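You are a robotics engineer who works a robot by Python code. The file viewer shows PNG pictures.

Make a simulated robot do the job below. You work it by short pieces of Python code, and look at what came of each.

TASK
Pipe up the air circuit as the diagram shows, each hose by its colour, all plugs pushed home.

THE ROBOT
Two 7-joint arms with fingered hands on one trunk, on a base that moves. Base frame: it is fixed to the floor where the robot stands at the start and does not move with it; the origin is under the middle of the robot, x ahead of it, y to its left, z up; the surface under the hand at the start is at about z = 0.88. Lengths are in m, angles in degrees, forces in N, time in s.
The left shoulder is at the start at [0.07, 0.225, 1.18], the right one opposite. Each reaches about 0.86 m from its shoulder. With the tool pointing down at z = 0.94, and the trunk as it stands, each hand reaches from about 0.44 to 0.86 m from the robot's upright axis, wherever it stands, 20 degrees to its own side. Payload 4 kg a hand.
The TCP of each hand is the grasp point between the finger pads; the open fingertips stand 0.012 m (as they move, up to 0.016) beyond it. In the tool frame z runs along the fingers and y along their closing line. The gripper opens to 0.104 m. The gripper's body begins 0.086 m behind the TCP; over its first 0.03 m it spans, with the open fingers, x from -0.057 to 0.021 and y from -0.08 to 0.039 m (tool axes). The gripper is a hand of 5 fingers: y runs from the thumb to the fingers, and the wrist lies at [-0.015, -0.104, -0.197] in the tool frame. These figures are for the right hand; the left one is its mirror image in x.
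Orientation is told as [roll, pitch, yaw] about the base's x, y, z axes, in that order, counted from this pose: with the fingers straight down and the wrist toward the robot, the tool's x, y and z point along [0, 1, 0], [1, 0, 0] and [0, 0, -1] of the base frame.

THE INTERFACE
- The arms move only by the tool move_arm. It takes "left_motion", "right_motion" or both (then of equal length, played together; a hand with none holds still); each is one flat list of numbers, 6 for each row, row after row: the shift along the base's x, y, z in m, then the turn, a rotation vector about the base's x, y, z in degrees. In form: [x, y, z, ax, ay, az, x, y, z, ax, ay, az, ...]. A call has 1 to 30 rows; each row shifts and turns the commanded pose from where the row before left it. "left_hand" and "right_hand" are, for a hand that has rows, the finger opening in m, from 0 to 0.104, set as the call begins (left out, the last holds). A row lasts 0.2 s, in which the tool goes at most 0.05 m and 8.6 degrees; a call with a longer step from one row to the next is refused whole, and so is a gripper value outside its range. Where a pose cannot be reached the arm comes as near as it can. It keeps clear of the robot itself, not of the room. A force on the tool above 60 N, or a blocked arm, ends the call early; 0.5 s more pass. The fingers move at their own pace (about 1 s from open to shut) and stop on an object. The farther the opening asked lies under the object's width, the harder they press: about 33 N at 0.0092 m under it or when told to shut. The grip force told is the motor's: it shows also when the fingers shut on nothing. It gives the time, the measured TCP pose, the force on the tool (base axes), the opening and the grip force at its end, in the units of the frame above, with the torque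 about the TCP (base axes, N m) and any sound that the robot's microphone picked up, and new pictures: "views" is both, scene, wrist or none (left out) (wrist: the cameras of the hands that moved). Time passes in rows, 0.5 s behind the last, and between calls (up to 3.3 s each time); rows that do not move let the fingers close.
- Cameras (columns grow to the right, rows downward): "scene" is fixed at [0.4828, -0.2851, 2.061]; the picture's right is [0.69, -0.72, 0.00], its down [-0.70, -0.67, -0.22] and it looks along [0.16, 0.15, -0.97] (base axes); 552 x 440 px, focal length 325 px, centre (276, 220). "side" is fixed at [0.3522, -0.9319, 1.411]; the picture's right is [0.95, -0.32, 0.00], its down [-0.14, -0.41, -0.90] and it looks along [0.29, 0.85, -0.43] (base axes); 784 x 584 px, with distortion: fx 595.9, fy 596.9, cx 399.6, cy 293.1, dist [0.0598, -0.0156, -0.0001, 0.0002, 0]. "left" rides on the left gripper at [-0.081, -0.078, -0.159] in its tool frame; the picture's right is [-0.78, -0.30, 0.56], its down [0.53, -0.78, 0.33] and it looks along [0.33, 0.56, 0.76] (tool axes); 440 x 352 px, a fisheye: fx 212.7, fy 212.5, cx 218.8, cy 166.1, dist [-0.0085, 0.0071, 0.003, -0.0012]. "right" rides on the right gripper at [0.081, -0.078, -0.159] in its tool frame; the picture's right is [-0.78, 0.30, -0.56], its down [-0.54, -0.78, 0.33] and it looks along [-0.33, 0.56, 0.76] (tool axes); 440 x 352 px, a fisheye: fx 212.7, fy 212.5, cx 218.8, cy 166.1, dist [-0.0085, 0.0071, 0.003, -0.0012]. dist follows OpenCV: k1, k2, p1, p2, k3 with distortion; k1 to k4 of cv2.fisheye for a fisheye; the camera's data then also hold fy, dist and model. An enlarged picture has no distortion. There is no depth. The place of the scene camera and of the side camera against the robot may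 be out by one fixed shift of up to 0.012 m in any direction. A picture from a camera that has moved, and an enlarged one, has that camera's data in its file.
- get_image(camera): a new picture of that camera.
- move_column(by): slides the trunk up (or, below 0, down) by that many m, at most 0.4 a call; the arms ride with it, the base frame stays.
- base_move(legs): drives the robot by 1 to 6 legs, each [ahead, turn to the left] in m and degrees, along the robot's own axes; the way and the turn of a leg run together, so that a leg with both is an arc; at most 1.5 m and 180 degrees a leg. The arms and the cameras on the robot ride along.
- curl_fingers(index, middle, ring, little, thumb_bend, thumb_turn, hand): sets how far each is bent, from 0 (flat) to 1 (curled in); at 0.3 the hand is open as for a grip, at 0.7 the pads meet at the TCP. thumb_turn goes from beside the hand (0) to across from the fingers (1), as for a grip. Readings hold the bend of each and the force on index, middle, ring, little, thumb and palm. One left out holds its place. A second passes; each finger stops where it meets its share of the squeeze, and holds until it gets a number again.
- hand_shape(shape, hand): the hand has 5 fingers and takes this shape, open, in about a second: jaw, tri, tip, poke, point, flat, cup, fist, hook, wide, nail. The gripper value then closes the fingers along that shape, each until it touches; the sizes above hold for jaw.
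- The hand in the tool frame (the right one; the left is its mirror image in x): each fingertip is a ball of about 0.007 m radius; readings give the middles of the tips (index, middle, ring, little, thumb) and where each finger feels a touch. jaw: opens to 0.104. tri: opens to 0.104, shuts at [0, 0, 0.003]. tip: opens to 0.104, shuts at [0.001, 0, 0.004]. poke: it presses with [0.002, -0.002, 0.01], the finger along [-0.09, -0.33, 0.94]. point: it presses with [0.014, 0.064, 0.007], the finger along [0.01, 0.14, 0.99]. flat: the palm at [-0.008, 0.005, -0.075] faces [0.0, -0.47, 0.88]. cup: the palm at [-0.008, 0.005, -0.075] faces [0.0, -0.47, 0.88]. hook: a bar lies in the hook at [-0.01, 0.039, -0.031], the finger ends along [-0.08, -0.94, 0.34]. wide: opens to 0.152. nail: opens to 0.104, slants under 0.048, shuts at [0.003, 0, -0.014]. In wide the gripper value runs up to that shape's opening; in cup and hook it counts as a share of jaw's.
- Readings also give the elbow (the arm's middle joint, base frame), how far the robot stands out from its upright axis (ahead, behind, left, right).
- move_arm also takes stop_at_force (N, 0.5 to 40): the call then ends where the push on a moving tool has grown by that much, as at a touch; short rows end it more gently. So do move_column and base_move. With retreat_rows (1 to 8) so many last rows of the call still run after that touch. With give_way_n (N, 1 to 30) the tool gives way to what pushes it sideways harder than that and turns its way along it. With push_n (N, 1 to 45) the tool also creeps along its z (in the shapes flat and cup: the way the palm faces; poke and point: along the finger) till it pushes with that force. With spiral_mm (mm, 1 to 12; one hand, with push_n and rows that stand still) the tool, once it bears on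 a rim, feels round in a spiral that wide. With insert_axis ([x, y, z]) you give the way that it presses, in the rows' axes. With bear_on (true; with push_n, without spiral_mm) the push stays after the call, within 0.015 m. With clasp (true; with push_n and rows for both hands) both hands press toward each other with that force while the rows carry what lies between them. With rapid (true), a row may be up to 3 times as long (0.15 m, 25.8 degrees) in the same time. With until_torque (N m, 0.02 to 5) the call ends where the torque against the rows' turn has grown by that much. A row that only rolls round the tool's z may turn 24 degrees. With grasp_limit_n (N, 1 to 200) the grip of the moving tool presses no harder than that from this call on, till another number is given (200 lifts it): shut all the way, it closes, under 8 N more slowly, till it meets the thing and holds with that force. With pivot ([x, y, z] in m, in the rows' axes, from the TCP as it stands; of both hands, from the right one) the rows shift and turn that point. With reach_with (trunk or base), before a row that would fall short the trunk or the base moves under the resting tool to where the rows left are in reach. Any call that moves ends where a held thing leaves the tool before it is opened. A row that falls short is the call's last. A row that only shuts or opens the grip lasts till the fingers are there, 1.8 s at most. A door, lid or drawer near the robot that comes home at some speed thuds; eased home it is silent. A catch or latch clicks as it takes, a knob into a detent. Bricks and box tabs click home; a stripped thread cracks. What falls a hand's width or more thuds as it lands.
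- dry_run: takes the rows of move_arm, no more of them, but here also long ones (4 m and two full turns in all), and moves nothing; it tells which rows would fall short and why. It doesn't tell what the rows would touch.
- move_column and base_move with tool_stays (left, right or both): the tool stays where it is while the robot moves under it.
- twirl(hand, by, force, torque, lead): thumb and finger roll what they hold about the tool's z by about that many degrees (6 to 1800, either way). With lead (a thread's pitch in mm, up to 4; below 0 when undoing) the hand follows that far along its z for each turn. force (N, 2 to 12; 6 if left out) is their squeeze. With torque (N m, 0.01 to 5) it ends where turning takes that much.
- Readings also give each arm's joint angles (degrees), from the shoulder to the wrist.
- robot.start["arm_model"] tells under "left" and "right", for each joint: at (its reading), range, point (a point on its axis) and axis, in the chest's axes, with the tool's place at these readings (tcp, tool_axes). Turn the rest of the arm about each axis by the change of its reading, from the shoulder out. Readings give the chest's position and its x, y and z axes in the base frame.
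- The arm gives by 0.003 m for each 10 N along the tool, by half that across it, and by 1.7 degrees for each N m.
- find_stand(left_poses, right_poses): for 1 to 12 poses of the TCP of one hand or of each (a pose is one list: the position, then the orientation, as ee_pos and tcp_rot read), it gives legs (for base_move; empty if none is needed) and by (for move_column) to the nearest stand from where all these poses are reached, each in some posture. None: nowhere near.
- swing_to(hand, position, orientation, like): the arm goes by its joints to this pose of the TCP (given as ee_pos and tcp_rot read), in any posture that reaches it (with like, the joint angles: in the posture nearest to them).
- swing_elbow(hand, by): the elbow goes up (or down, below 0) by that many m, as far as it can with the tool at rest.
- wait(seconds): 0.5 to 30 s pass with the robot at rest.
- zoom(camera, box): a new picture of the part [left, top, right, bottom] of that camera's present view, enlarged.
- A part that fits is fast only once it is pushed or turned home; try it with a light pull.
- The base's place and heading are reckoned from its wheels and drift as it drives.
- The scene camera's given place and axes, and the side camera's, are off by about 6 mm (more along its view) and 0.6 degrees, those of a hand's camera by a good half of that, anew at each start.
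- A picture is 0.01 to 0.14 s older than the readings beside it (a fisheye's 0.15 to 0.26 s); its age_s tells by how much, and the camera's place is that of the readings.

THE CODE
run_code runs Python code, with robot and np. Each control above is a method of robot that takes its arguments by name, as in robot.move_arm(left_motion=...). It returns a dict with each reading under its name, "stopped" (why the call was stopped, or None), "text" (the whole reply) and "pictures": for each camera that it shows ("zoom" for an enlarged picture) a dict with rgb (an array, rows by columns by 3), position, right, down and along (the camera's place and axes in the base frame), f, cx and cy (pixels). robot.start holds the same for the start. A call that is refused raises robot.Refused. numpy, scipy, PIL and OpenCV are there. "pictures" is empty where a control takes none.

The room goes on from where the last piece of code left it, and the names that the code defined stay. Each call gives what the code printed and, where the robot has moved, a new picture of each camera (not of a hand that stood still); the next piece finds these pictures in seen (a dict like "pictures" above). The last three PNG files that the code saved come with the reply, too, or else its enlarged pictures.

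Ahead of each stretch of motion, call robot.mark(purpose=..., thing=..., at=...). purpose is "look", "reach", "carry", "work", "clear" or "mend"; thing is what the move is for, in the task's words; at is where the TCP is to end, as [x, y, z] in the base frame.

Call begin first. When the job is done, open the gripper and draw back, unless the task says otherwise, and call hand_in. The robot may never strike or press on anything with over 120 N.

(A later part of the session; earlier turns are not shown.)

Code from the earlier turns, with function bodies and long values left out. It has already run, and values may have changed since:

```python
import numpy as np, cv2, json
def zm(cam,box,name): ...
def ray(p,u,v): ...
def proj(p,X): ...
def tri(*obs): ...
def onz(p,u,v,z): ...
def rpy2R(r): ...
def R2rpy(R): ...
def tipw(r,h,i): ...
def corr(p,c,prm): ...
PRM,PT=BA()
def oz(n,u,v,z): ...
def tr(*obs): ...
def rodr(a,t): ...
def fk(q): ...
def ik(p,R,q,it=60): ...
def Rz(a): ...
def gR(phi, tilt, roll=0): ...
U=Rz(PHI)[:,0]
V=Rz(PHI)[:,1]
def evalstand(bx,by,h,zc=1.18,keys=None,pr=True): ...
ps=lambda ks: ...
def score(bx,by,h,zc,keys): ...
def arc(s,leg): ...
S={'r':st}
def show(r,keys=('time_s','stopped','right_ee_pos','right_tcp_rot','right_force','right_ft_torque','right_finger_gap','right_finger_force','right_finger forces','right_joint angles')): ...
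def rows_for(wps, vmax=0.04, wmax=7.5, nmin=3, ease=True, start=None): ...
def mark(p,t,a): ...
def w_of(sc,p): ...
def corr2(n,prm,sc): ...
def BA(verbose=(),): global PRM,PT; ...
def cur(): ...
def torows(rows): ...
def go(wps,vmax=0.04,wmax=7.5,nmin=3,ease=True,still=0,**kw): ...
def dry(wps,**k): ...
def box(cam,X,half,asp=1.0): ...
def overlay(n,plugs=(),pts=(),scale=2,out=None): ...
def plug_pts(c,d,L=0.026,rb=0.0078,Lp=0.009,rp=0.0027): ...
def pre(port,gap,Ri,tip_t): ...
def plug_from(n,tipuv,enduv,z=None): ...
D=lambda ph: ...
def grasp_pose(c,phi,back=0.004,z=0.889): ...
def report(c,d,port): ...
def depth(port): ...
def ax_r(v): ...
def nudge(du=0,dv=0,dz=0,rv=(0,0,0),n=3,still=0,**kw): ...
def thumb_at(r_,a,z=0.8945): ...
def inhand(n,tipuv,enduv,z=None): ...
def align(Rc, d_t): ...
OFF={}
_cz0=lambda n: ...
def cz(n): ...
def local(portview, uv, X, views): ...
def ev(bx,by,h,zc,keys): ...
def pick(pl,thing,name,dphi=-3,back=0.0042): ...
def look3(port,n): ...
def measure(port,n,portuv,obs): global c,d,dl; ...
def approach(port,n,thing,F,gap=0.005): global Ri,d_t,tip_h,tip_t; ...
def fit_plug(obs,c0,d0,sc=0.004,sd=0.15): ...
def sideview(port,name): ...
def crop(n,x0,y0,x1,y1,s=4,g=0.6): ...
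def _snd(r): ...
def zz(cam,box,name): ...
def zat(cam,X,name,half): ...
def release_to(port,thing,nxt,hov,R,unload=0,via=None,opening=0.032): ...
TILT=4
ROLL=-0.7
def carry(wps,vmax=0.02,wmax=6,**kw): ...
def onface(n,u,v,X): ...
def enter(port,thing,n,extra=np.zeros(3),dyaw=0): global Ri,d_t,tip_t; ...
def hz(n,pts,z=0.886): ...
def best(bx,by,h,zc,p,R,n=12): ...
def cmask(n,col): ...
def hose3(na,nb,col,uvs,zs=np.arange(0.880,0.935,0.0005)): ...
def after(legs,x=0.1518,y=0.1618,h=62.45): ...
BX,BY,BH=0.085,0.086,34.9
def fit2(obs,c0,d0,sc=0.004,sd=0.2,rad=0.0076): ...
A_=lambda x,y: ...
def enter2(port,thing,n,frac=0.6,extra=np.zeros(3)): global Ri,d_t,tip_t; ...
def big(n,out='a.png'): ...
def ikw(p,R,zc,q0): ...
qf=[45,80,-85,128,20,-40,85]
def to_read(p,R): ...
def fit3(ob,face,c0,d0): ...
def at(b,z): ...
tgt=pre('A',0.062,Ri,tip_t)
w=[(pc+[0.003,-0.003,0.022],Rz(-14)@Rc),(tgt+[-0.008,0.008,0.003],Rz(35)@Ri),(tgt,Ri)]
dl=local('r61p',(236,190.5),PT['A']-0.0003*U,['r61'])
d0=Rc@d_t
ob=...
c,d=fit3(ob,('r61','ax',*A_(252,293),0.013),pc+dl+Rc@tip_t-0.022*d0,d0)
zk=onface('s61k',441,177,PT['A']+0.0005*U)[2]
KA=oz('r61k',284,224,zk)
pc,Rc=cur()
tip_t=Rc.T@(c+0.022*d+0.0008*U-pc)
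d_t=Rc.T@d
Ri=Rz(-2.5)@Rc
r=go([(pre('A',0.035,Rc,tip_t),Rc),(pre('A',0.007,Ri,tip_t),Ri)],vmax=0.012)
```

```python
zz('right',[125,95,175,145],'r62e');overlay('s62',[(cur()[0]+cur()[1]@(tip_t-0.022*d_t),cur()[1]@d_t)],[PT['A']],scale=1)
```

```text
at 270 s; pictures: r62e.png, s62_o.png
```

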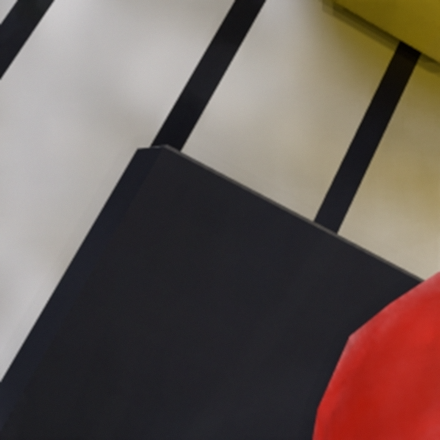

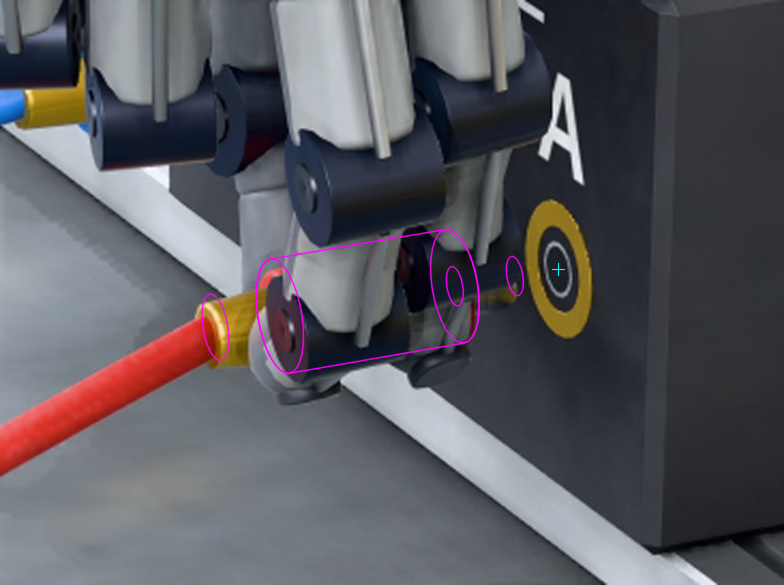

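```python
for n in('r62e','r62'):OFF.pop(n,None)
v0=[(oz('r61k',*q,zk)-PT['A'])@V for q in[(60,76),(260,191)]];v1=[(oz('r62e',*q,zk)-PT['A'])@V for q in[(170,147),(420,279)]]
u1=[(oz('r62',*A_(*q),zk)-PT['A'])@U for q in[(325,5),(135,745)]];print(np.round(v0,4),np.round(v1,4),np.round(u1,4),[np.round((oz('r61k',*q,zk)-PT['A'])@U,4) for q in[(60,76),(260,191)]],[np.round((oz('r62e',*q,zk)-PT['A'])@U,4) for q in[(170,147),(420,279)]])
dl=(np.mean(v0)-np.mean(v1))*V+((KA-PT['A'])@U-np.mean(u1))*U;OFF['r62']=dl;print(dl@U,dl@V)
pc,Rc=cur();d0=Rc@d_t
ob=[('r62',)+o[1:] for o in ob if o[0]=='r61']+[('s62','ax',212,336,-0.0235),('s62','top',281,269,0.0074),('s62','low',495,308,0.0025)]
c,d=fit3(ob,('r62','ax',*A_(252,293),0.013),pc+Rc@tip_t-0.022*d0,d0);report(c,d,'A');overlay('s62',[(c,d)],[PT['A']],scale=1)
```

```text
[-0.0273 -0.0271] [-0.0292 -0.029 ] [0.0031 0.0031] [np.float64(0.0226), np.float64(0.0031)] [np.float64(0.0604), np.float64(0.0358)]
-0.0033545388501058154 0.001850319427170694
res [-0.5 -0.5 -0.2 -0.   0.  -0.6 -0.2  0.   0.  -0.6  0.3 -0.1  0.6 -0.4
 -0.5  0.3 -0.1  0.  -0.   0.   0.   0.1 -0.  -0. ] side u shift -1.8 rad 7.34 pin 9.0
res [ 0.   0.   0.   0.  -0.  -0.6 -0.1  0.1  0.  -0.8  0.3 -0.3  0.6 -0.2
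 -0.6 -0.   0.3  0.1  0.3 -0.3  0.3  0.4 -0.6  0.5  0.3 -0.1 -0.1 -0.3
 -0.1  0.5] side u shift -1.9 rad 7.37 pin 9.1
tip-port (u,v,z) mm [-8.5 -0.9 -0.8] heading 3.4 pitch up 0.8 tool tip [ 0.024  -0.0026  0.0063] tool d [ 0.9943 -0.0915  0.0555]
at 270 s; pictures: s62_o.png
```

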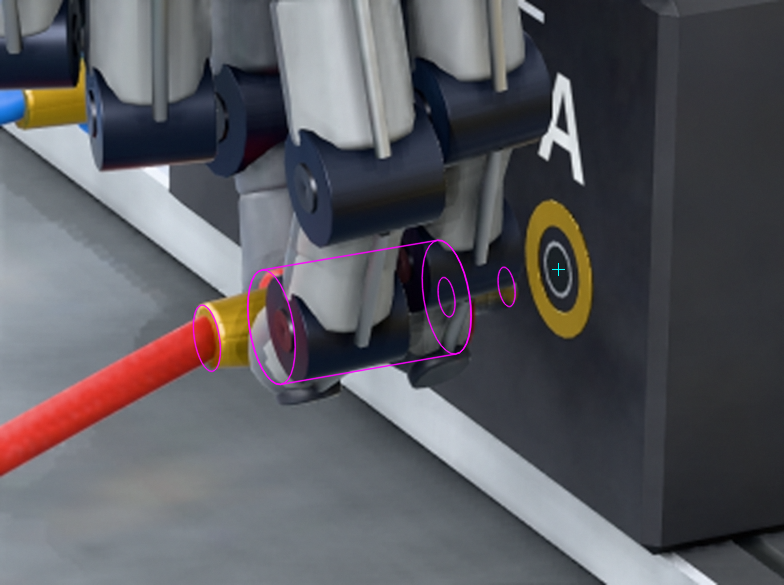

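```python
pc,Rc=cur();tip_t=Rc.T@(c+0.022*d+0.001*U-pc);d_t=Rc.T@d;Ri=Rc
r=go([(pre('A',0.003,Ri,tip_t),Ri),(pre('A',-0.012,Ri,tip_t),Ri)],vmax=0.0035,stop_at_force=6);depth('A');print(r['right_fingertips'])
sideview('A','s63');zz('right',[172,170,242,240],'r63')
```

```text
rows 8
{'time_s': 271.7, 'stopped': "stopped in row 7 (right hand): the force on the tool changed by as much as was asked; the commanded pose now lies on the row's line, as far along as the tool got", 'ee_pos': [0.8035, 0.172, 0.9303], 'tcp_rot': [3.9, -0.9, -92.0], 'force': [-1.3, -0.3, -1.0], 'ft_torque': [0.0, 0.06, 0.02], 'finger_gap': 0.0097, 'finger_force': 12.5, 'finger forces': [4.0, 6.3, 0.1, 0.0, 10.4, 0.0], 'joint angles': [75.8, 12.3, -84.9, 25.7, 55.2, -105.6, 140.3]}
  > right_touch: [[0.0083, 0.007, 0.0042], [-0.0076, 0.0075, 0.0034], -, -, [-0.0008, -0.0075, 0.0036]]
  > right joints allow a turn about the tool's z of: [0.0, -140.0]
  > stopped in row 7 (right hand): the force on the tool changed by as much as was asked; the commanded pose now lies on the row's line, as far along as the tool got
  world [0.8021 0.1824 0.9303] err mm [-9.2 -0.1  0.4]
tip-port (u,v,z) mm [2.8 0.8 0.4]
[[0.0087, 0.0107, 0.0038], [-0.0104, 0.0117, 0.0027], [-0.0252, -0.004, -0.0654], [-0.0369, -0.0056, -0.0716], [0.0001, -0.0127, 0.0022]]
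at 272 s; pictures: scene, right, side, s63.png, s63_o.png, r63.png
```

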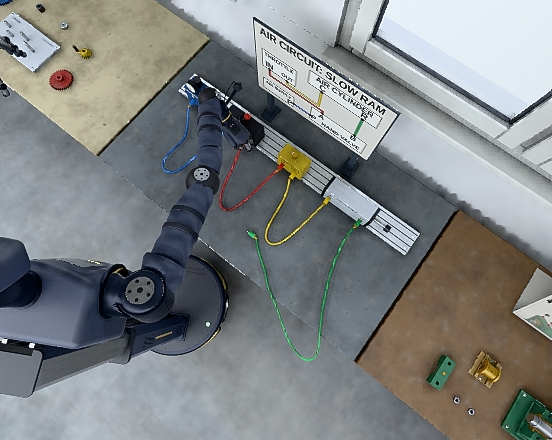

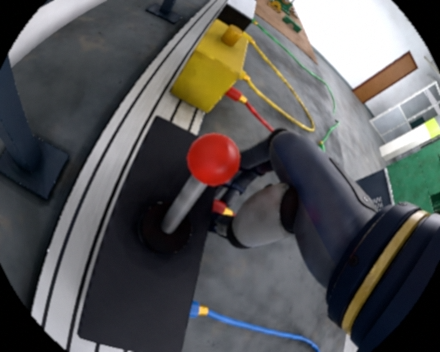

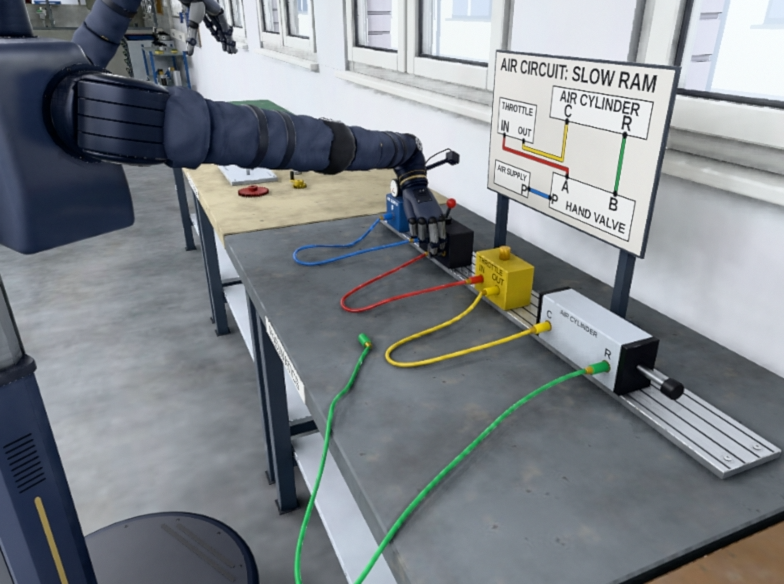

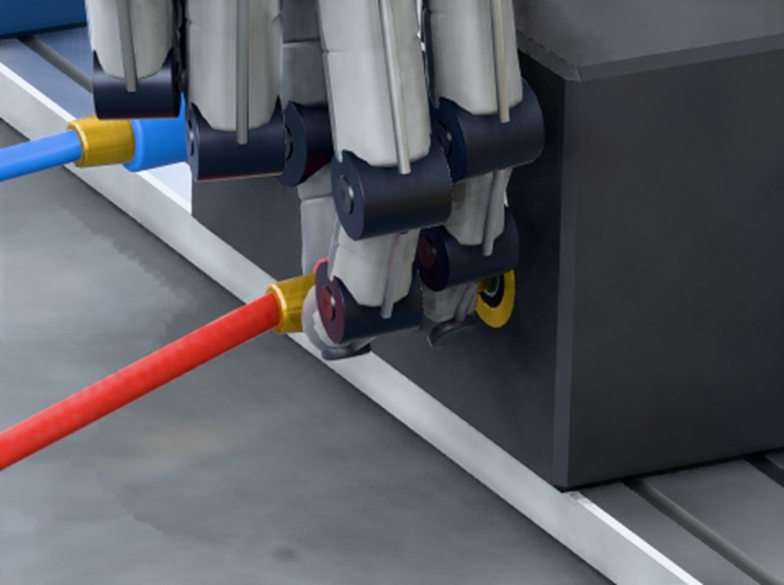

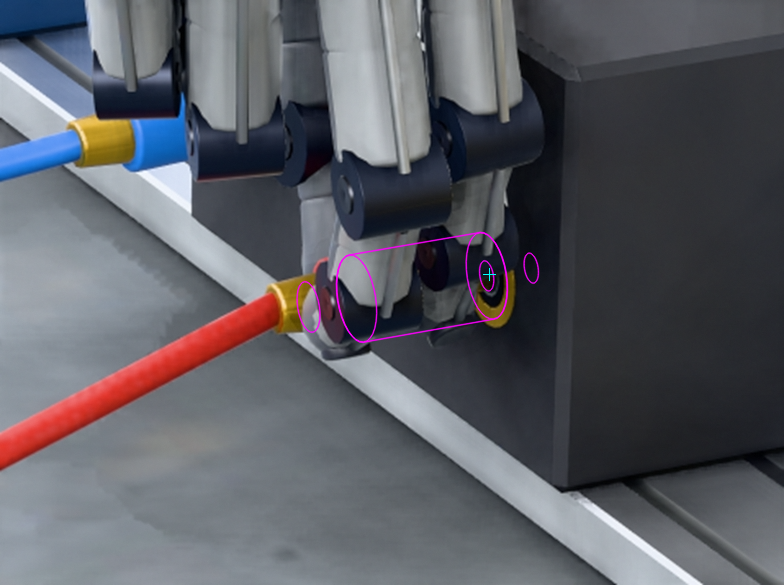

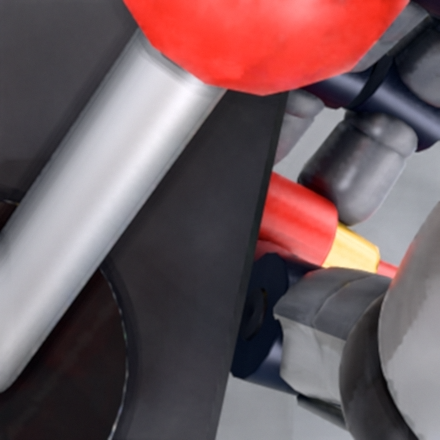

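```python
pc,Rc=cur()
for du in (0.014,0.02):dry([(pc+du*U,Rc)],vmax=0.003)
zat('side',PT['A']-0.005*U,'s63b',8)
```

```text
rows 7
right hand would fall short: row 6 (row 6: the arm is stretched; short by 0.003 m and 0.0 degrees; the last pose is in reach with the trunk moved by -0.05 m; with reach_with the robot looks for a place from which the rows are in reach)
right fingertips at the last pose, as now bent (base frame): [[0.827, 0.161, 0.927], [0.808, 0.161, 0.927], [0.789, 0.178, 0.993], [0.777, 0.181, 0.998], [0.819, 0.185, 0.927]]
rows 9
right hand would fall short: row 6, 8 (row 6: the arm is stretched; short by 0.005 m and 0.0 degrees; the last pose is in reach with the trunk moved by -0.05 m; with reach_with the robot looks for a place from which the rows are in reach)
right fingertips at the last pose, as now bent (base frame): [[0.833, 0.162, 0.927], [0.814, 0.161, 0.927], [0.795, 0.179, 0.993], [0.782, 0.181, 0.998], [0.825, 0.186, 0.927]]
at 272 s; pictures: scene, side, s63b.png
```

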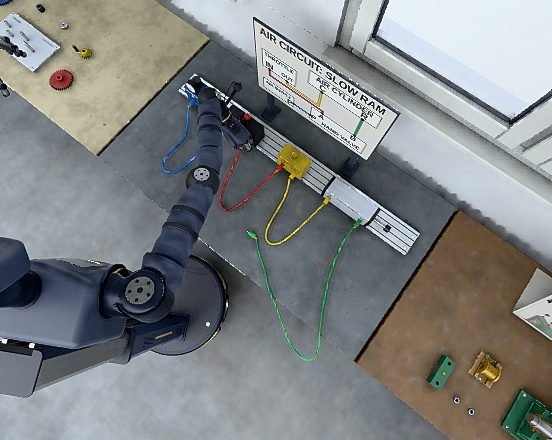

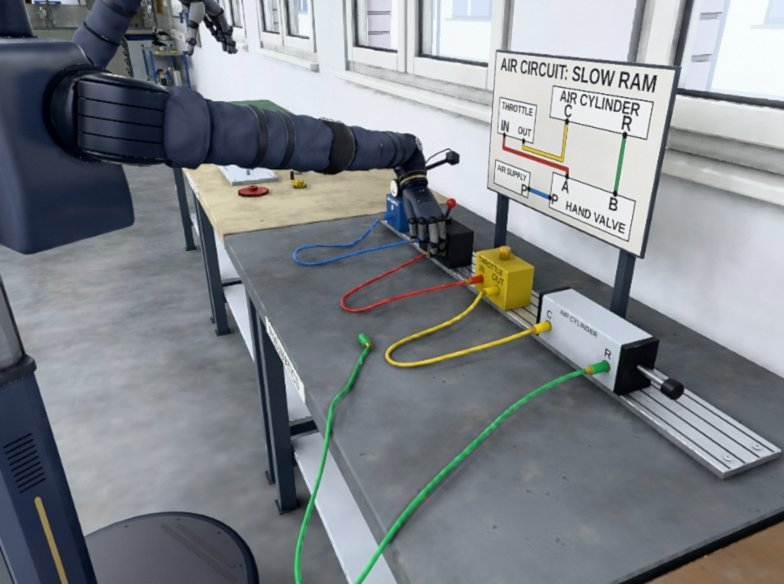

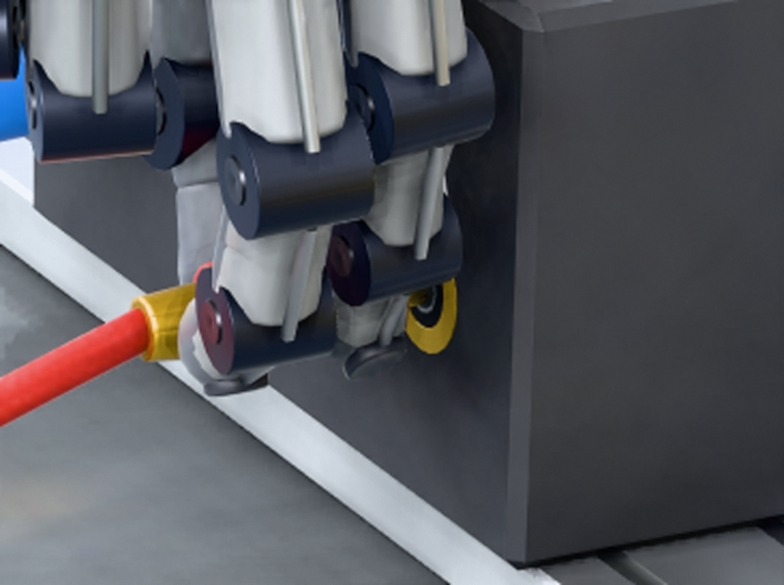

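```python
r=show(robot.move_column(by=-0.04,tool_stays='right'));depth('A');print(r['right_fingertips'])
pc,Rc=cur();dry([(pc+0.016*U,Rc)],vmax=0.003)
sideview('A','s64')
```

```text
{'time_s': 273.0, 'stopped': None, 'ee_pos': [0.8036, 0.172, 0.9308], 'tcp_rot': [4.2, -0.6, -92.0], 'force': [-2.9, -0.9, -1.0], 'ft_torque': [-0.01, 0.07, 0.02], 'finger_gap': 0.01, 'finger_force': 11.9, 'finger forces': [4.3, 7.6, 0.0, 0.0, 11.0, 0.0], 'joint angles': [79.2, 16.3, -84.8, 34.0, 56.8, -110.9, 142.4]}
  > right_touch: [[0.0097, 0.0056, 0.0038], [-0.0068, 0.0067, 0.0041], -, -, [0.0, -0.0067, 0.0035]]
tip-port (u,v,z) mm [3.  0.8 1. ]
[[0.0091, 0.011, 0.0033], [-0.0098, 0.0106, 0.0031], [-0.0268, -0.0041, -0.066], [-0.0369, -0.0056, -0.0716], [-0.0011, -0.0136, 0.0026]]
rows 8
every row is in reach
right fingertips at the last pose, as now bent (base frame): [[0.829, 0.161, 0.928], [0.81, 0.162, 0.927], [0.79, 0.179, 0.994], [0.779, 0.181, 0.998], [0.82, 0.186, 0.927]]
at 273 s; pictures: scene, left, side, s64.png, s64_o.png
```

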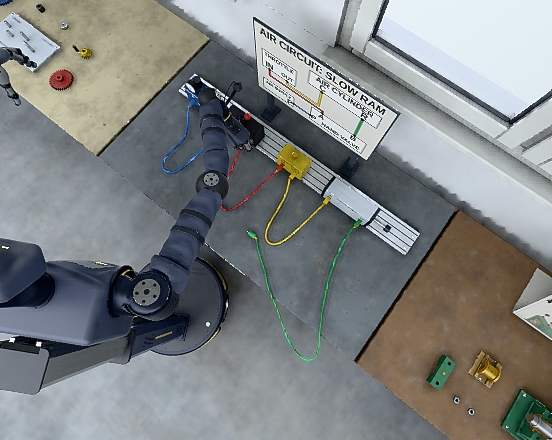

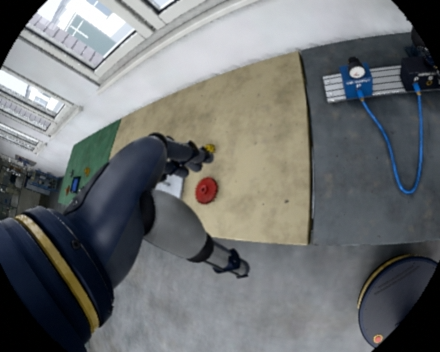

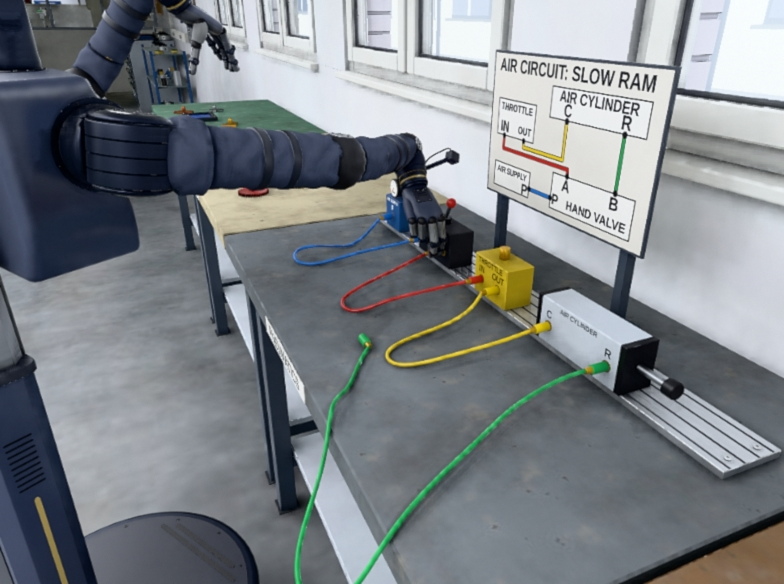

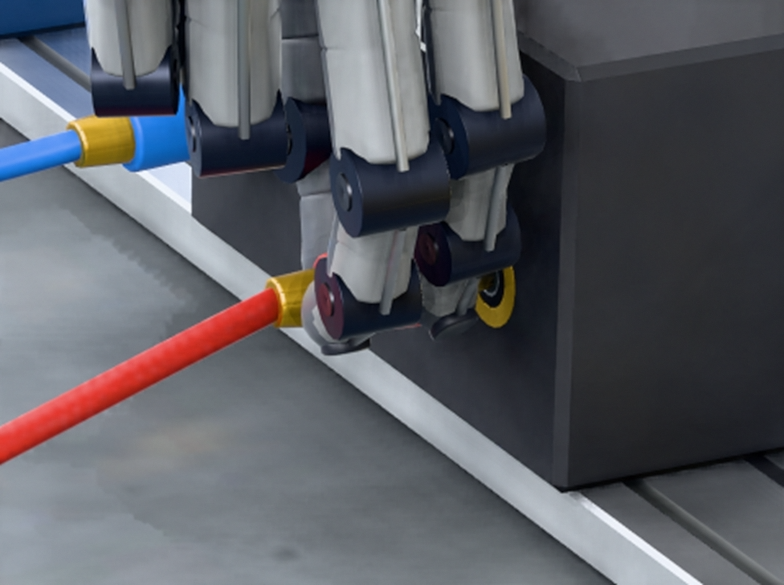

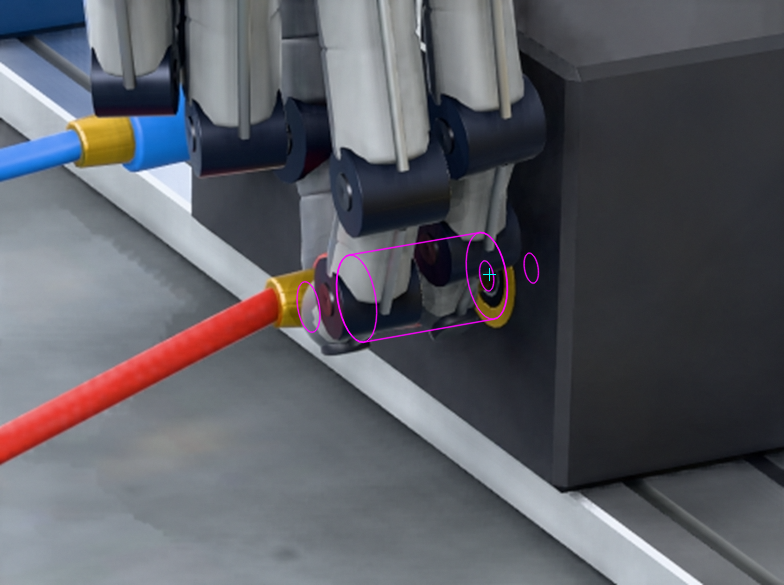

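```python
r=nudge(du=13,dv=0,dz=-1.8,n=6,still=2,grasp_limit_n=20);print(r['right_fingertips'],cur()[0])
sideview('A','s65');zz('right',[172,170,242,240],'r65')
```

```text
{'time_s': 274.8, 'stopped': None, 'ee_pos': [0.8119, 0.1702, 0.9312], 'tcp_rot': [3.9, -0.9, -92.2], 'force': [-15.2, -5.9, 0.1], 'ft_torque': [-0.04, 0.07, 0.0], 'finger_gap': 0.0088, 'finger_force': 19.3, 'finger forces': [8.2, 14.7, 0.0, 0.0, 16.7, 0.0], 'joint angles': [79.7, 12.0, -85.4, 24.0, 55.8, -108.2, 137.3]}
  > right_mean force: [-14.35, -5.16, 0.92]
  > right_touch: [[0.008, 0.0059, 0.0036], [-0.0089, 0.0083, 0.0038], -, -, [-0.0027, -0.0073, 0.0042]]
  > right joints allow a turn about the tool's z of: [0.0, -220.0]
  > heard: snap
[[0.008, 0.0112, 0.0033], [-0.01, 0.0118, 0.0039], [-0.0268, -0.0041, -0.066], [-0.0369, -0.0056, -0.0716], [-0.0031, -0.0123, 0.003]] [0.8105 0.1806 0.9312]
at 275 s; pictures: scene, right, side, s65.png, s65_o.png, r65.png
```

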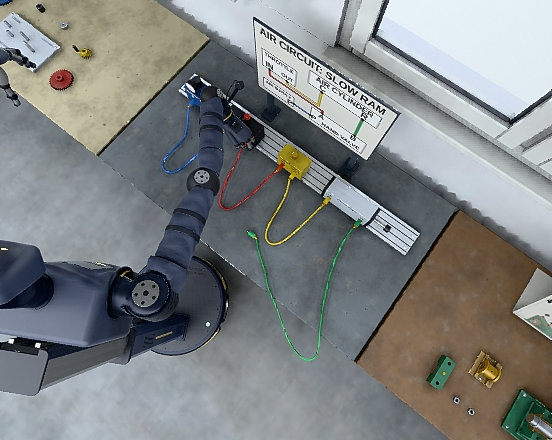

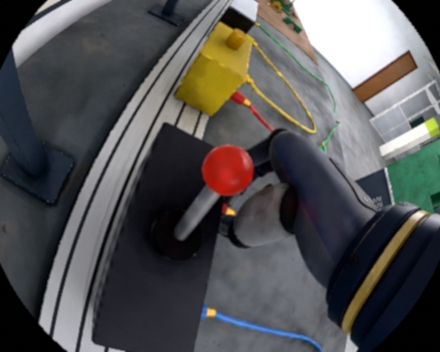

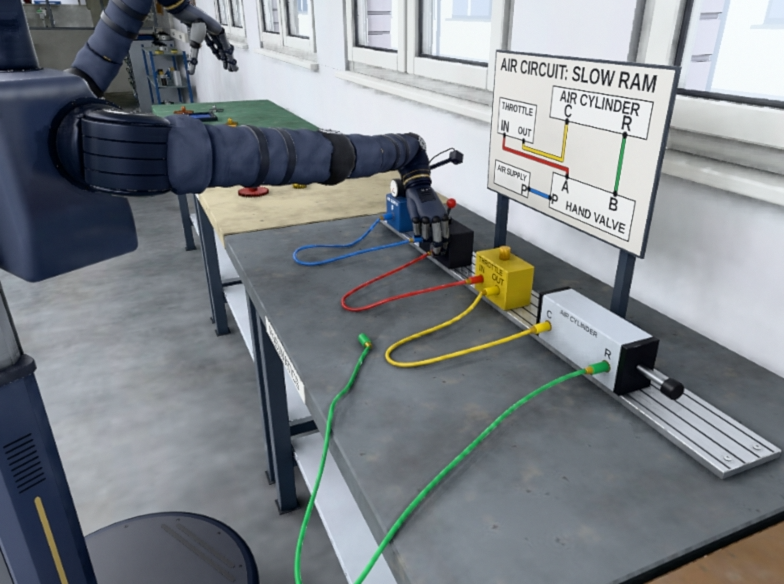

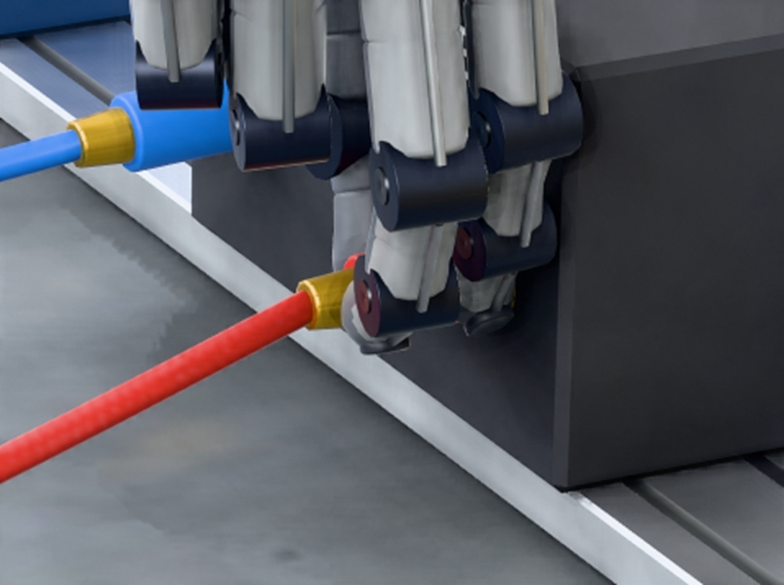

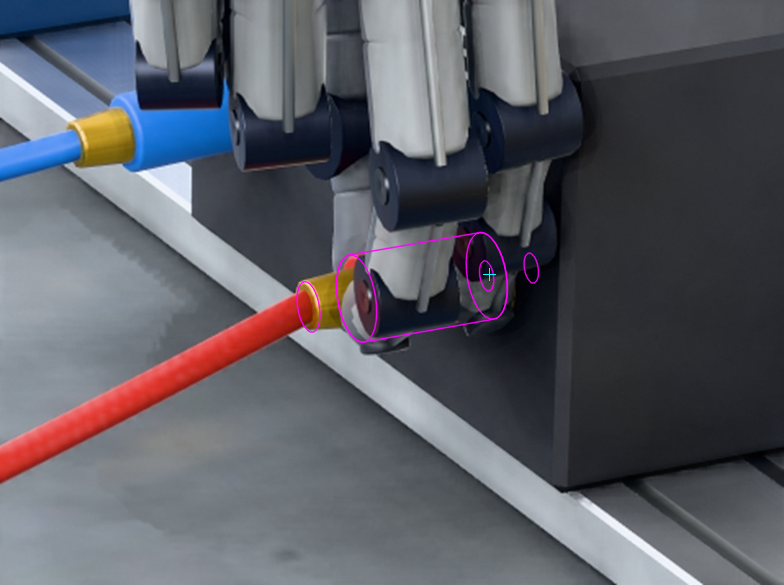

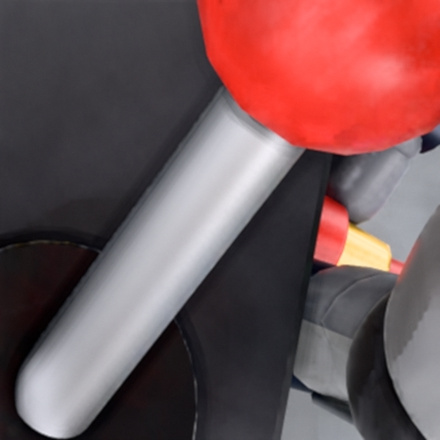

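```python
zat('scene',np.array([0.56,-0.055,0.888]),'tw',10)
def ikb(p,R,b,zc,q0):
    q,err,m,pts=ik(Rz(-b[2])@(p-np.array([b[0],b[1],zc])),Rz(-b[2])@R,q0)
    return float(round(err*1e3,1)),round(m),q.round(0).tolist()
qB=[77,20,-94,45,60,-105,146]
for legs in ([(0.06,0)],[(0.08,0)],[(0.07,10)],[(0.08,15)],[(0.06,20)],[(0.08,25)],[(0.0,25)]):
    b=after(legs,BX,BY,BH);print(legs,np.round(b,3))
    for zc in (1.30,):
        print('   push',ikb(PT['B']-0.005*U+[0,0,.005],gR(-4,4),b,zc,qB),' off',ikb(PT['B']-0.087*U+[0,0,.005],gR(0,4),b,zc,qB))
print(ikw(*grasp_pose(np.array([0.56,-0.055,.888]),92),1.30,qf),ikw(np.array([0.56,-0.055,.92]),gR(92,4),1.30,qf),S['r']['text'].split('chest position')[1][:30])
```

```text
[(0.06, 0)] [ 0.134  0.12  34.9  ]
   push (0.0, 10, [74.0, 15.0, -92.0, 37.0, 65.0, -105.0, 152.0])  off (5.7, 1, [78.0, 26.0, -101.0, 70.0, 76.0, -107.0, 171.0])
[(0.08, 0)] [ 0.151  0.132 34.9  ]
   push (0.0, 9, [76.0, 21.0, -96.0, 48.0, 70.0, -106.0, 159.0])  off (19.9, 1, [74.0, 29.0, -95.0, 76.0, 72.0, -111.0, 171.0])
[(0.07, 10)] [ 0.139  0.131 44.9  ]
   push (0.0, 8, [76.0, 38.0, -97.0, 60.0, 74.0, -105.0, 164.0])  off (28.0, 1, [66.0, 45.0, -85.0, 84.0, 68.0, -114.0, 171.0])
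[(0.08, 15)] [ 0.144  0.14  49.9  ]
   push (0.0, 4, [74.0, 49.0, -96.0, 70.0, 74.0, -105.0, 168.0])  off (40.2, 1, [58.0, 53.0, -76.0, 92.0, 66.0, -114.0, 171.0])
[(0.06, 20)] [ 0.127  0.128 54.9  ]
   push (0.0, 6, [72.0, 54.0, -94.0, 69.0, 74.0, -104.0, 166.0])  off (34.2, 1, [58.0, 59.0, -77.0, 91.0, 68.0, -113.0, 171.0])
[(0.08, 25)] [ 0.139  0.144 59.9  ]
   push (0.0, 2, [67.0, 66.0, -89.0, 79.0, 74.0, -104.0, 170.0])  off (50.1, 1, [48.0, 69.0, -68.0, 99.0, 69.0, -111.0, 171.0])
[(0.0, 25)] [ 0.085  0.086 59.9  ]
   push (0.0, 12, [71.0, 51.0, -91.0, 52.0, 72.0, -103.0, 157.0])  off (7.9, 1, [69.0, 60.0, -90.0, 80.0, 74.0, -106.0, 171.0])
(np.float64(0.0), 10, [20.0, 91.0, -78.0, 134.0, -4.0, -60.0, 122.0], [0.47, -0.32, 1.29]) (np.float64(0.0), 5, [25.0, 95.0, -80.0, 139.0, 2.0, -60.0, 118.0], [0.46, -0.33, 1.31]) : [0.0843, 0.0734, 1.2257]
che
at 275 s; pictures: tw.png
```

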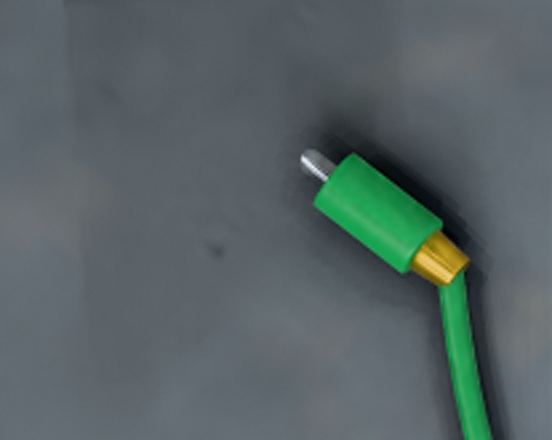

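```python
g2=plug_from('tw',(304,155),(456,274))
p,R=grasp_pose(*g2);R=gR(g2[1]-3,TILT,ROLL)
pc,Rc=cur()
mark('clear','red hose plug at valve A',pc-0.02*U+[0,0,0.09])
r=nudge(du=-7,dv=-2,n=2,right_hand=0.026)
pc,Rc=cur()
r=go([(pc-0.018*U+[0,0,0.012],Rz(3)@Rc)],vmax=0.012)
mark('reach','green hose plug',p)
r=show(robot.move_column(by=0.085))
pc,Rc=cur()
w=[(np.array([0.73,0.13,0.99]),gR(32,TILT,ROLL)),(np.array([0.61,0.0,0.945]),gR(75,TILT,ROLL)),(p+[0,0,0.027],R)]
dry(w+[(p,R)],vmax=0.04)
r=go(w,vmax=0.04,right_hand=0.032)
zz('right',[152,160,242,250],'rw');zat('side',PT['A']-0.008*U,'zA',14)
```

```text
plug [ 0.5766 -0.0716  0.8882] phi 95.6 len 0.0443
{'time_s': 276.4, 'stopped': None, 'ee_pos': [0.8106, 0.1711, 0.9275], 'tcp_rot': [4.1, -0.6, -91.9], 'force': [0.4, -0.4, 0.8], 'ft_torque': [-0.01, -0.01, 0.02], 'finger_gap': 0.0256, 'finger_force': 0.1, 'finger forces': [0.0, 0.1, 0.1, 0.0, 0.0, 0.0], 'joint angles': [79.2, 14.7, -84.7, 29.7, 55.8, -109.2, 140.1]}
  > right joints allow a turn about the tool's z of: [0.0, -220.0]
rows 4
{'time_s': 278.3, 'stopped': None, 'ee_pos': [0.793, 0.1678, 0.9401], 'tcp_rot': [4.3, -0.8, -89.4], 'force': [-0.3, 0.9, 0.0], 'ft_torque': [0.03, -0.02, -0.03], 'finger_gap': 0.0256, 'finger_force': 0.1, 'finger forces': [0.0, 0.0, 0.1, 0.0, 0.1, 0.0], 'joint angles': [78.9, 21.1, -83.5, 45.0, 56.5, -114.0, 145.1]}
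  > right joints allow a turn about the tool's z of: [20.0, -230.0]
  world [0.7916 0.1781 0.9401] err mm [ 0.3 -1.6  0.6]
{'time_s': 280.0, 'stopped': None, 'ee_pos': [0.7921, 0.1692, 1.0233], 'tcp_rot': [4.3, -0.8, -89.4], 'force': [0.1, 0.7, 1.2], 'ft_torque': [0.0, 0.01, -0.01], 'finger_gap': 0.0256, 'finger_force': 0.0, 'finger forces': [0.0, 0.0, 0.0, 0.0, 0.0, 0.0], 'joint angles': [78.7, 20.9, -83.6, 44.9, 56.5, -113.7, 145.1]}
rows 16
every row is in reach
right fingertips at the last pose, as now bent (base frame): [[0.598, -0.078, 0.888], [0.599, -0.094, 0.887], [0.572, -0.116, 0.945], [0.571, -0.128, 0.95], [0.558, -0.087, 0.888]]
rows 15
{'time_s': 283.6, 'stopped': None, 'ee_pos': [0.5786, -0.0861, 0.9172], 'tcp_rot': [3.7, -0.6, 2.5], 'force': [0.2, -0.4, 0.1], 'ft_torque': [0.0, 0.0, 0.0], 'finger_gap': 0.0305, 'finger_force': 0.1, 'finger forces': [0.1, 0.0, 0.1, 0.0, 0.0, 0.0], 'joint angles': [53.6, 96.4, -107.6, 134.4, 1.1, -54.6, 115.2]}
  > right joints allow a turn about the tool's z of: [80.0, -330.0]
  world [ 0.5778 -0.0762  0.9172] err mm [ 0.8 -0.6  1.2]
at 284 s; pictures: scene, right, left, side, rw.png, zA.png
```

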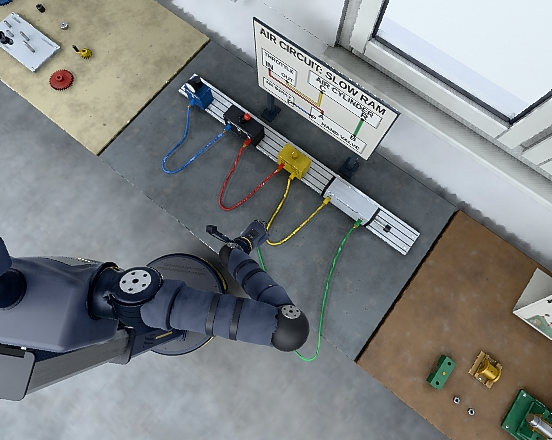

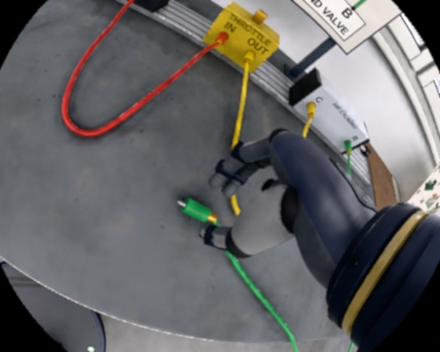

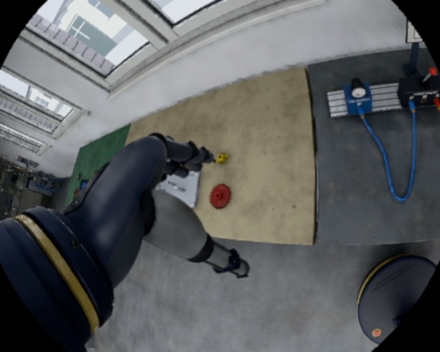

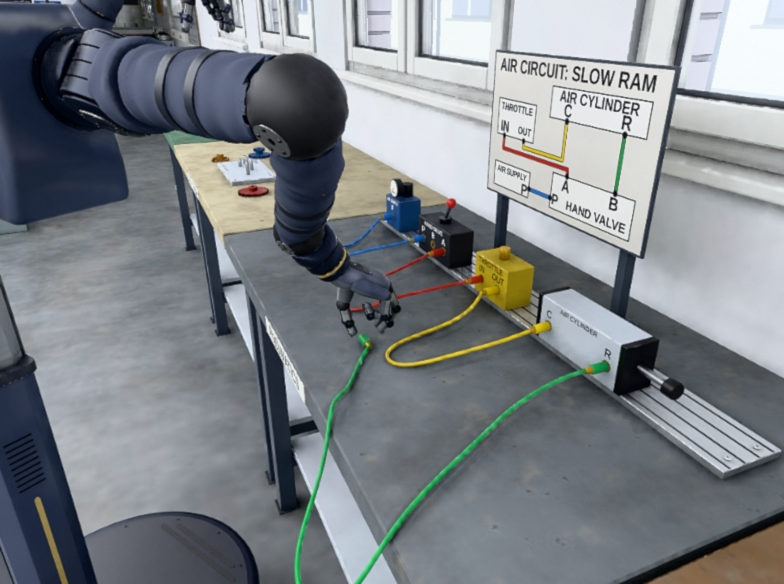

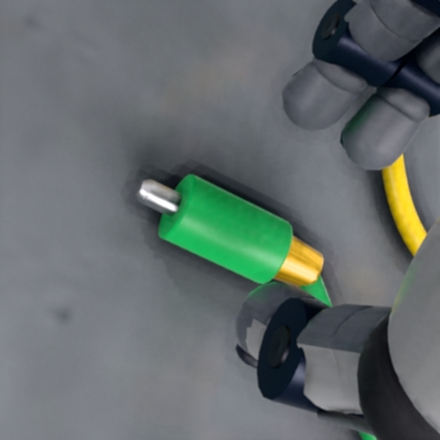

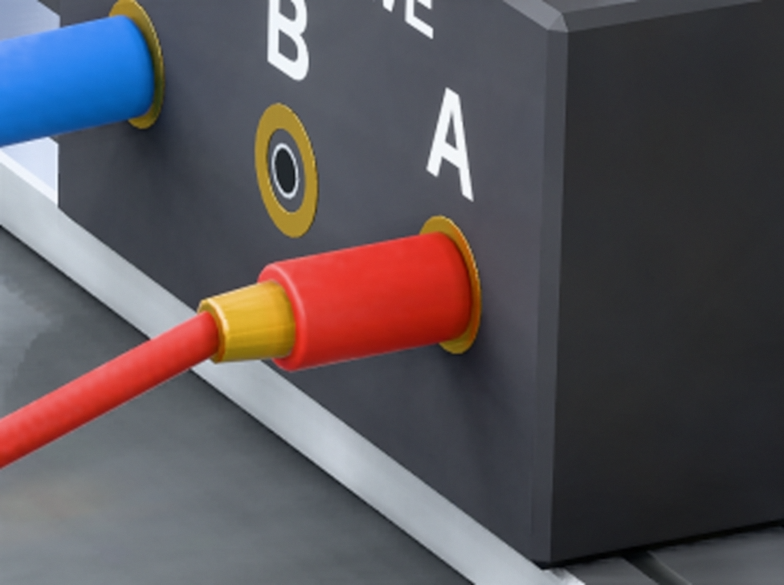

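```python
g2=plug_from('rw',(142,191),(318,271));print(oz('rw',395,185,0.885),oz('rw',415,245,0.885))
p=np.r_[(g2[0]-0.0048*D(g2[1]))[:2],0.8912];R=gR(g2[1]-3,TILT,ROLL)
mark('reach','green hose plug',p)
r=go([(p+[0,0,0.010],R),(p,R)],vmax=0.008,stop_at_force=2.5,right_hand=0.024)
r=show(robot.move_arm(right_motion=[0.]*6*4,right_hand=0.0,grasp_limit_n=12));print(r['right_fingertips'],cur()[0])
zz('right',[172,170,242,240],'r70');zat('side',cur()[0],'s70',24);big('r70')
```

```text
plug [ 0.5752 -0.0706  0.8882] phi 96.6 len 0.0453
[ 0.61   -0.1065  0.885 ] [ 0.5986 -0.1172  0.885 ]
rows 6
{'time_s': 285.3, 'stopped': None, 'ee_pos': [0.5769, -0.0847, 0.893], 'tcp_rot': [3.8, -0.7, 3.5], 'force': [0.1, -0.5, 2.5], 'ft_torque': [-0.02, -0.04, 0.0], 'finger_gap': 0.0238, 'finger_force': 0.1, 'finger forces': [0.1, 1.8, 0.1, 0.0, 0.0, 0.0], 'joint angles': [51.6, 92.6, -109.6, 130.7, -3.7, -54.0, 119.4]}
  > right_touch: [-, [-0.0132, 0.0172, 0.0111], -, -, -]
  > right joints allow a turn about the tool's z of: [80.0, -320.0]
  world [ 0.5761 -0.0748  0.893 ] err mm [0.4 0.5 1.8]
{'time_s': 287.0, 'stopped': None, 'ee_pos': [0.5766, -0.0847, 0.8929], 'tcp_rot': [3.7, -0.7, 3.5], 'force': [-0.5, -0.1, 1.9], 'ft_torque': [-0.04, -0.07, 0.02], 'finger_gap': 0.0089, 'finger_force': 10.5, 'finger forces': [4.6, 7.0, 0.0, 0.0, 11.6, 0.1], 'joint angles': [51.6, 92.6, -109.6, 130.7, -3.6, -54.0, 119.4]}
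  > right_mean force: [0.6, 0.16, 1.95]
  > right_touch: [[0.0094, 0.0083, 0.0041], [-0.0065, 0.0087, 0.0057], -, -, [0.0012, -0.0065, 0.0036]]
  > right joints allow a turn about the tool's z of: [80.0, -320.0]
[[0.0087, 0.0129, 0.0039], [-0.009, 0.0118, 0.0039], [-0.0251, -0.0066, -0.0625], [-0.0356, -0.007, -0.0672], [0.0003, -0.0122, 0.0027]] [ 0.5758 -0.0748  0.8929]
at 287 s; pictures: scene, right, side, r70.png, s70.png, a.png
```

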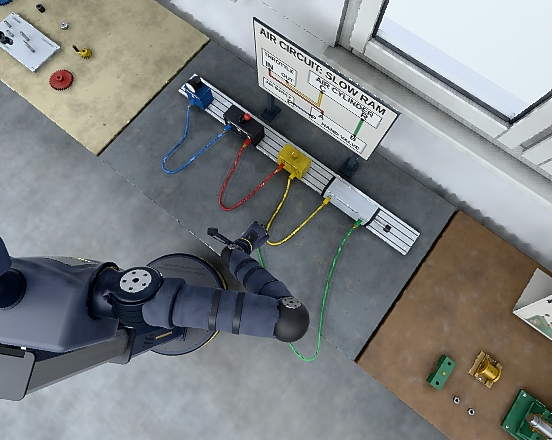

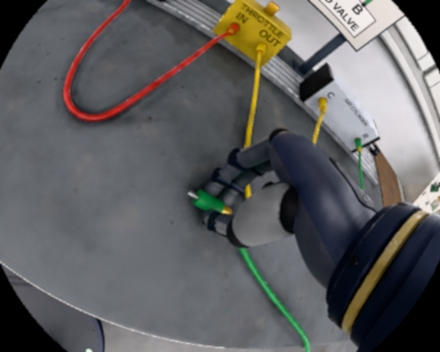

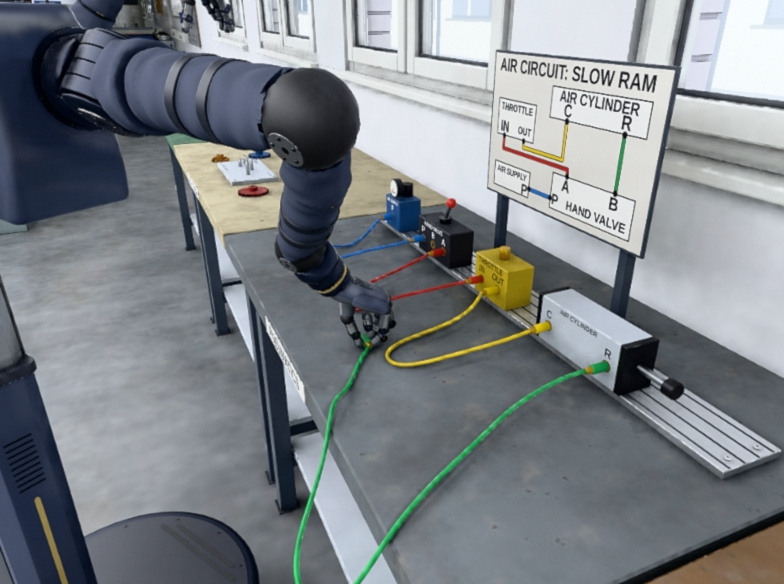

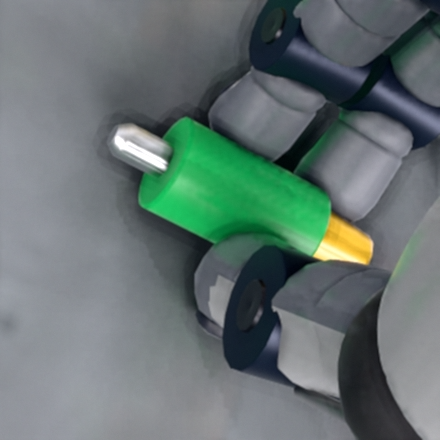

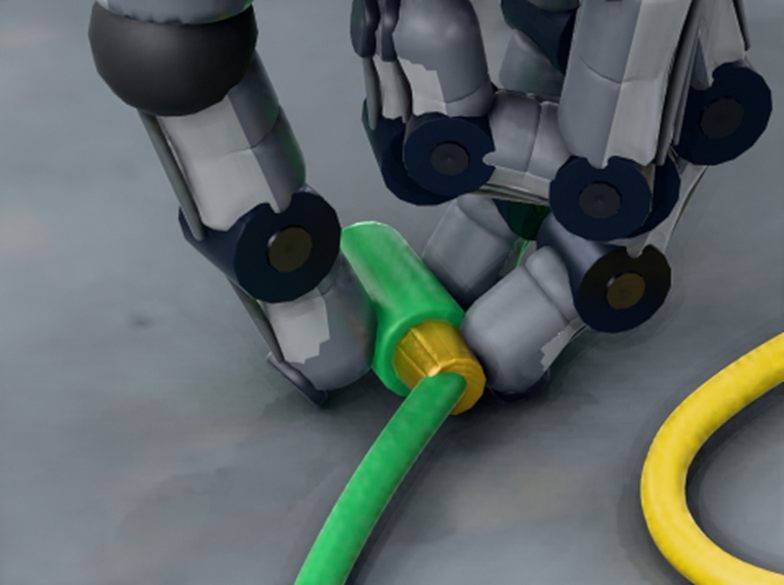

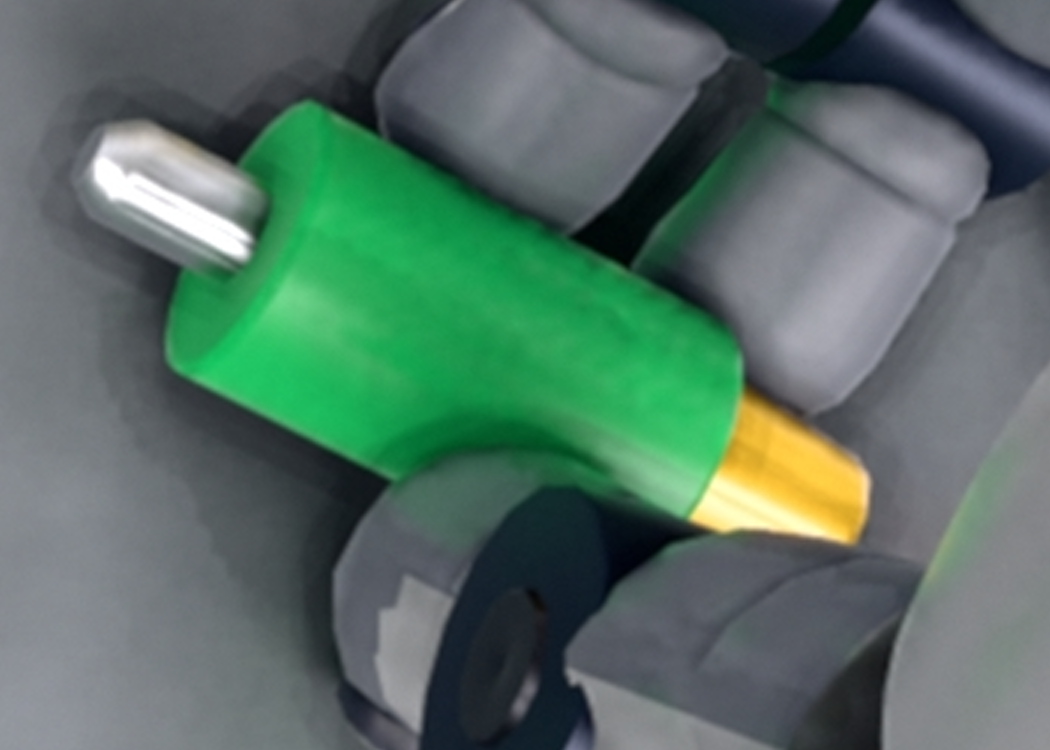

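```python
tip_t,d_t=inhand('r70',(113,138),(366,255));print(tip_t,d_t)
pc,Rc=cur();Ri=Rz(-2)@align(Rc,d_t);print(R2rpy(Ri))
mark('carry','green hose plug to valve B',pre('B',0.03,Ri,tip_t))
w=[(pc+[0.001,0.015,0.025],Rc),(np.array([0.595,0.05,0.945]),gR(80,TILT,ROLL)),(np.array([0.625,0.15,0.948]),gR(66,TILT,ROLL)),(np.array([0.675,0.205,0.948]),gR(50,TILT,ROLL))]
dry(w,vmax=0.02)
r=carry(w,vmax=0.02)
zz('right',[172,170,242,240],'r71')
```

```text
plug [ 0.5755 -0.0681  0.8882] phi 98.3 len 0.0456
[ 0.0283 -0.0017  0.0065] [ 0.9946 -0.0823  0.0633]
[  3.7     -0.7    -91.0702]
rows 19
every row is in reach
right fingertips at the last pose, as now bent (base frame): [[0.692, 0.193, 0.944], [0.68, 0.179, 0.943], [0.651, 0.176, 1.007], [0.644, 0.167, 1.011], [0.668, 0.202, 0.944]]
rows 22
{'time_s': 291.9, 'stopped': None, 'ee_pos': [0.6759, 0.1947, 0.9476], 'tcp_rot': [4.3, -0.5, -39.9], 'force': [0.0, -1.4, -0.1], 'ft_torque': [-0.05, -0.01, 0.0], 'finger_gap': 0.0096, 'finger_force': 8.4, 'finger forces': [2.9, 5.8, 0.0, 0.0, 8.5, 0.0], 'joint angles': [68.1, 34.9, -89.9, 93.9, 42.0, -103.4, 136.0]}
  > right_touch: [[0.008, 0.0078, 0.0039], [-0.0047, 0.0079, 0.0041], -, -, [0.001, -0.0073, 0.0045]]
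  > right joints allow a turn about the tool's z of: [50.0, -110.0]
  world [0.6745 0.2048 0.9476] err mm [-0.5 -0.2 -0.4] [[0.0088, 0.0118, 0.0045], [-0.0084, 0.0125, 0.004], [-0.0251, -0.0047, -0.0656], [-0.0367, -0.0048, -0.0703], [0.0003, -0.0122, 0.0027]]
at 292 s; pictures: scene, right, side, r71.png
```

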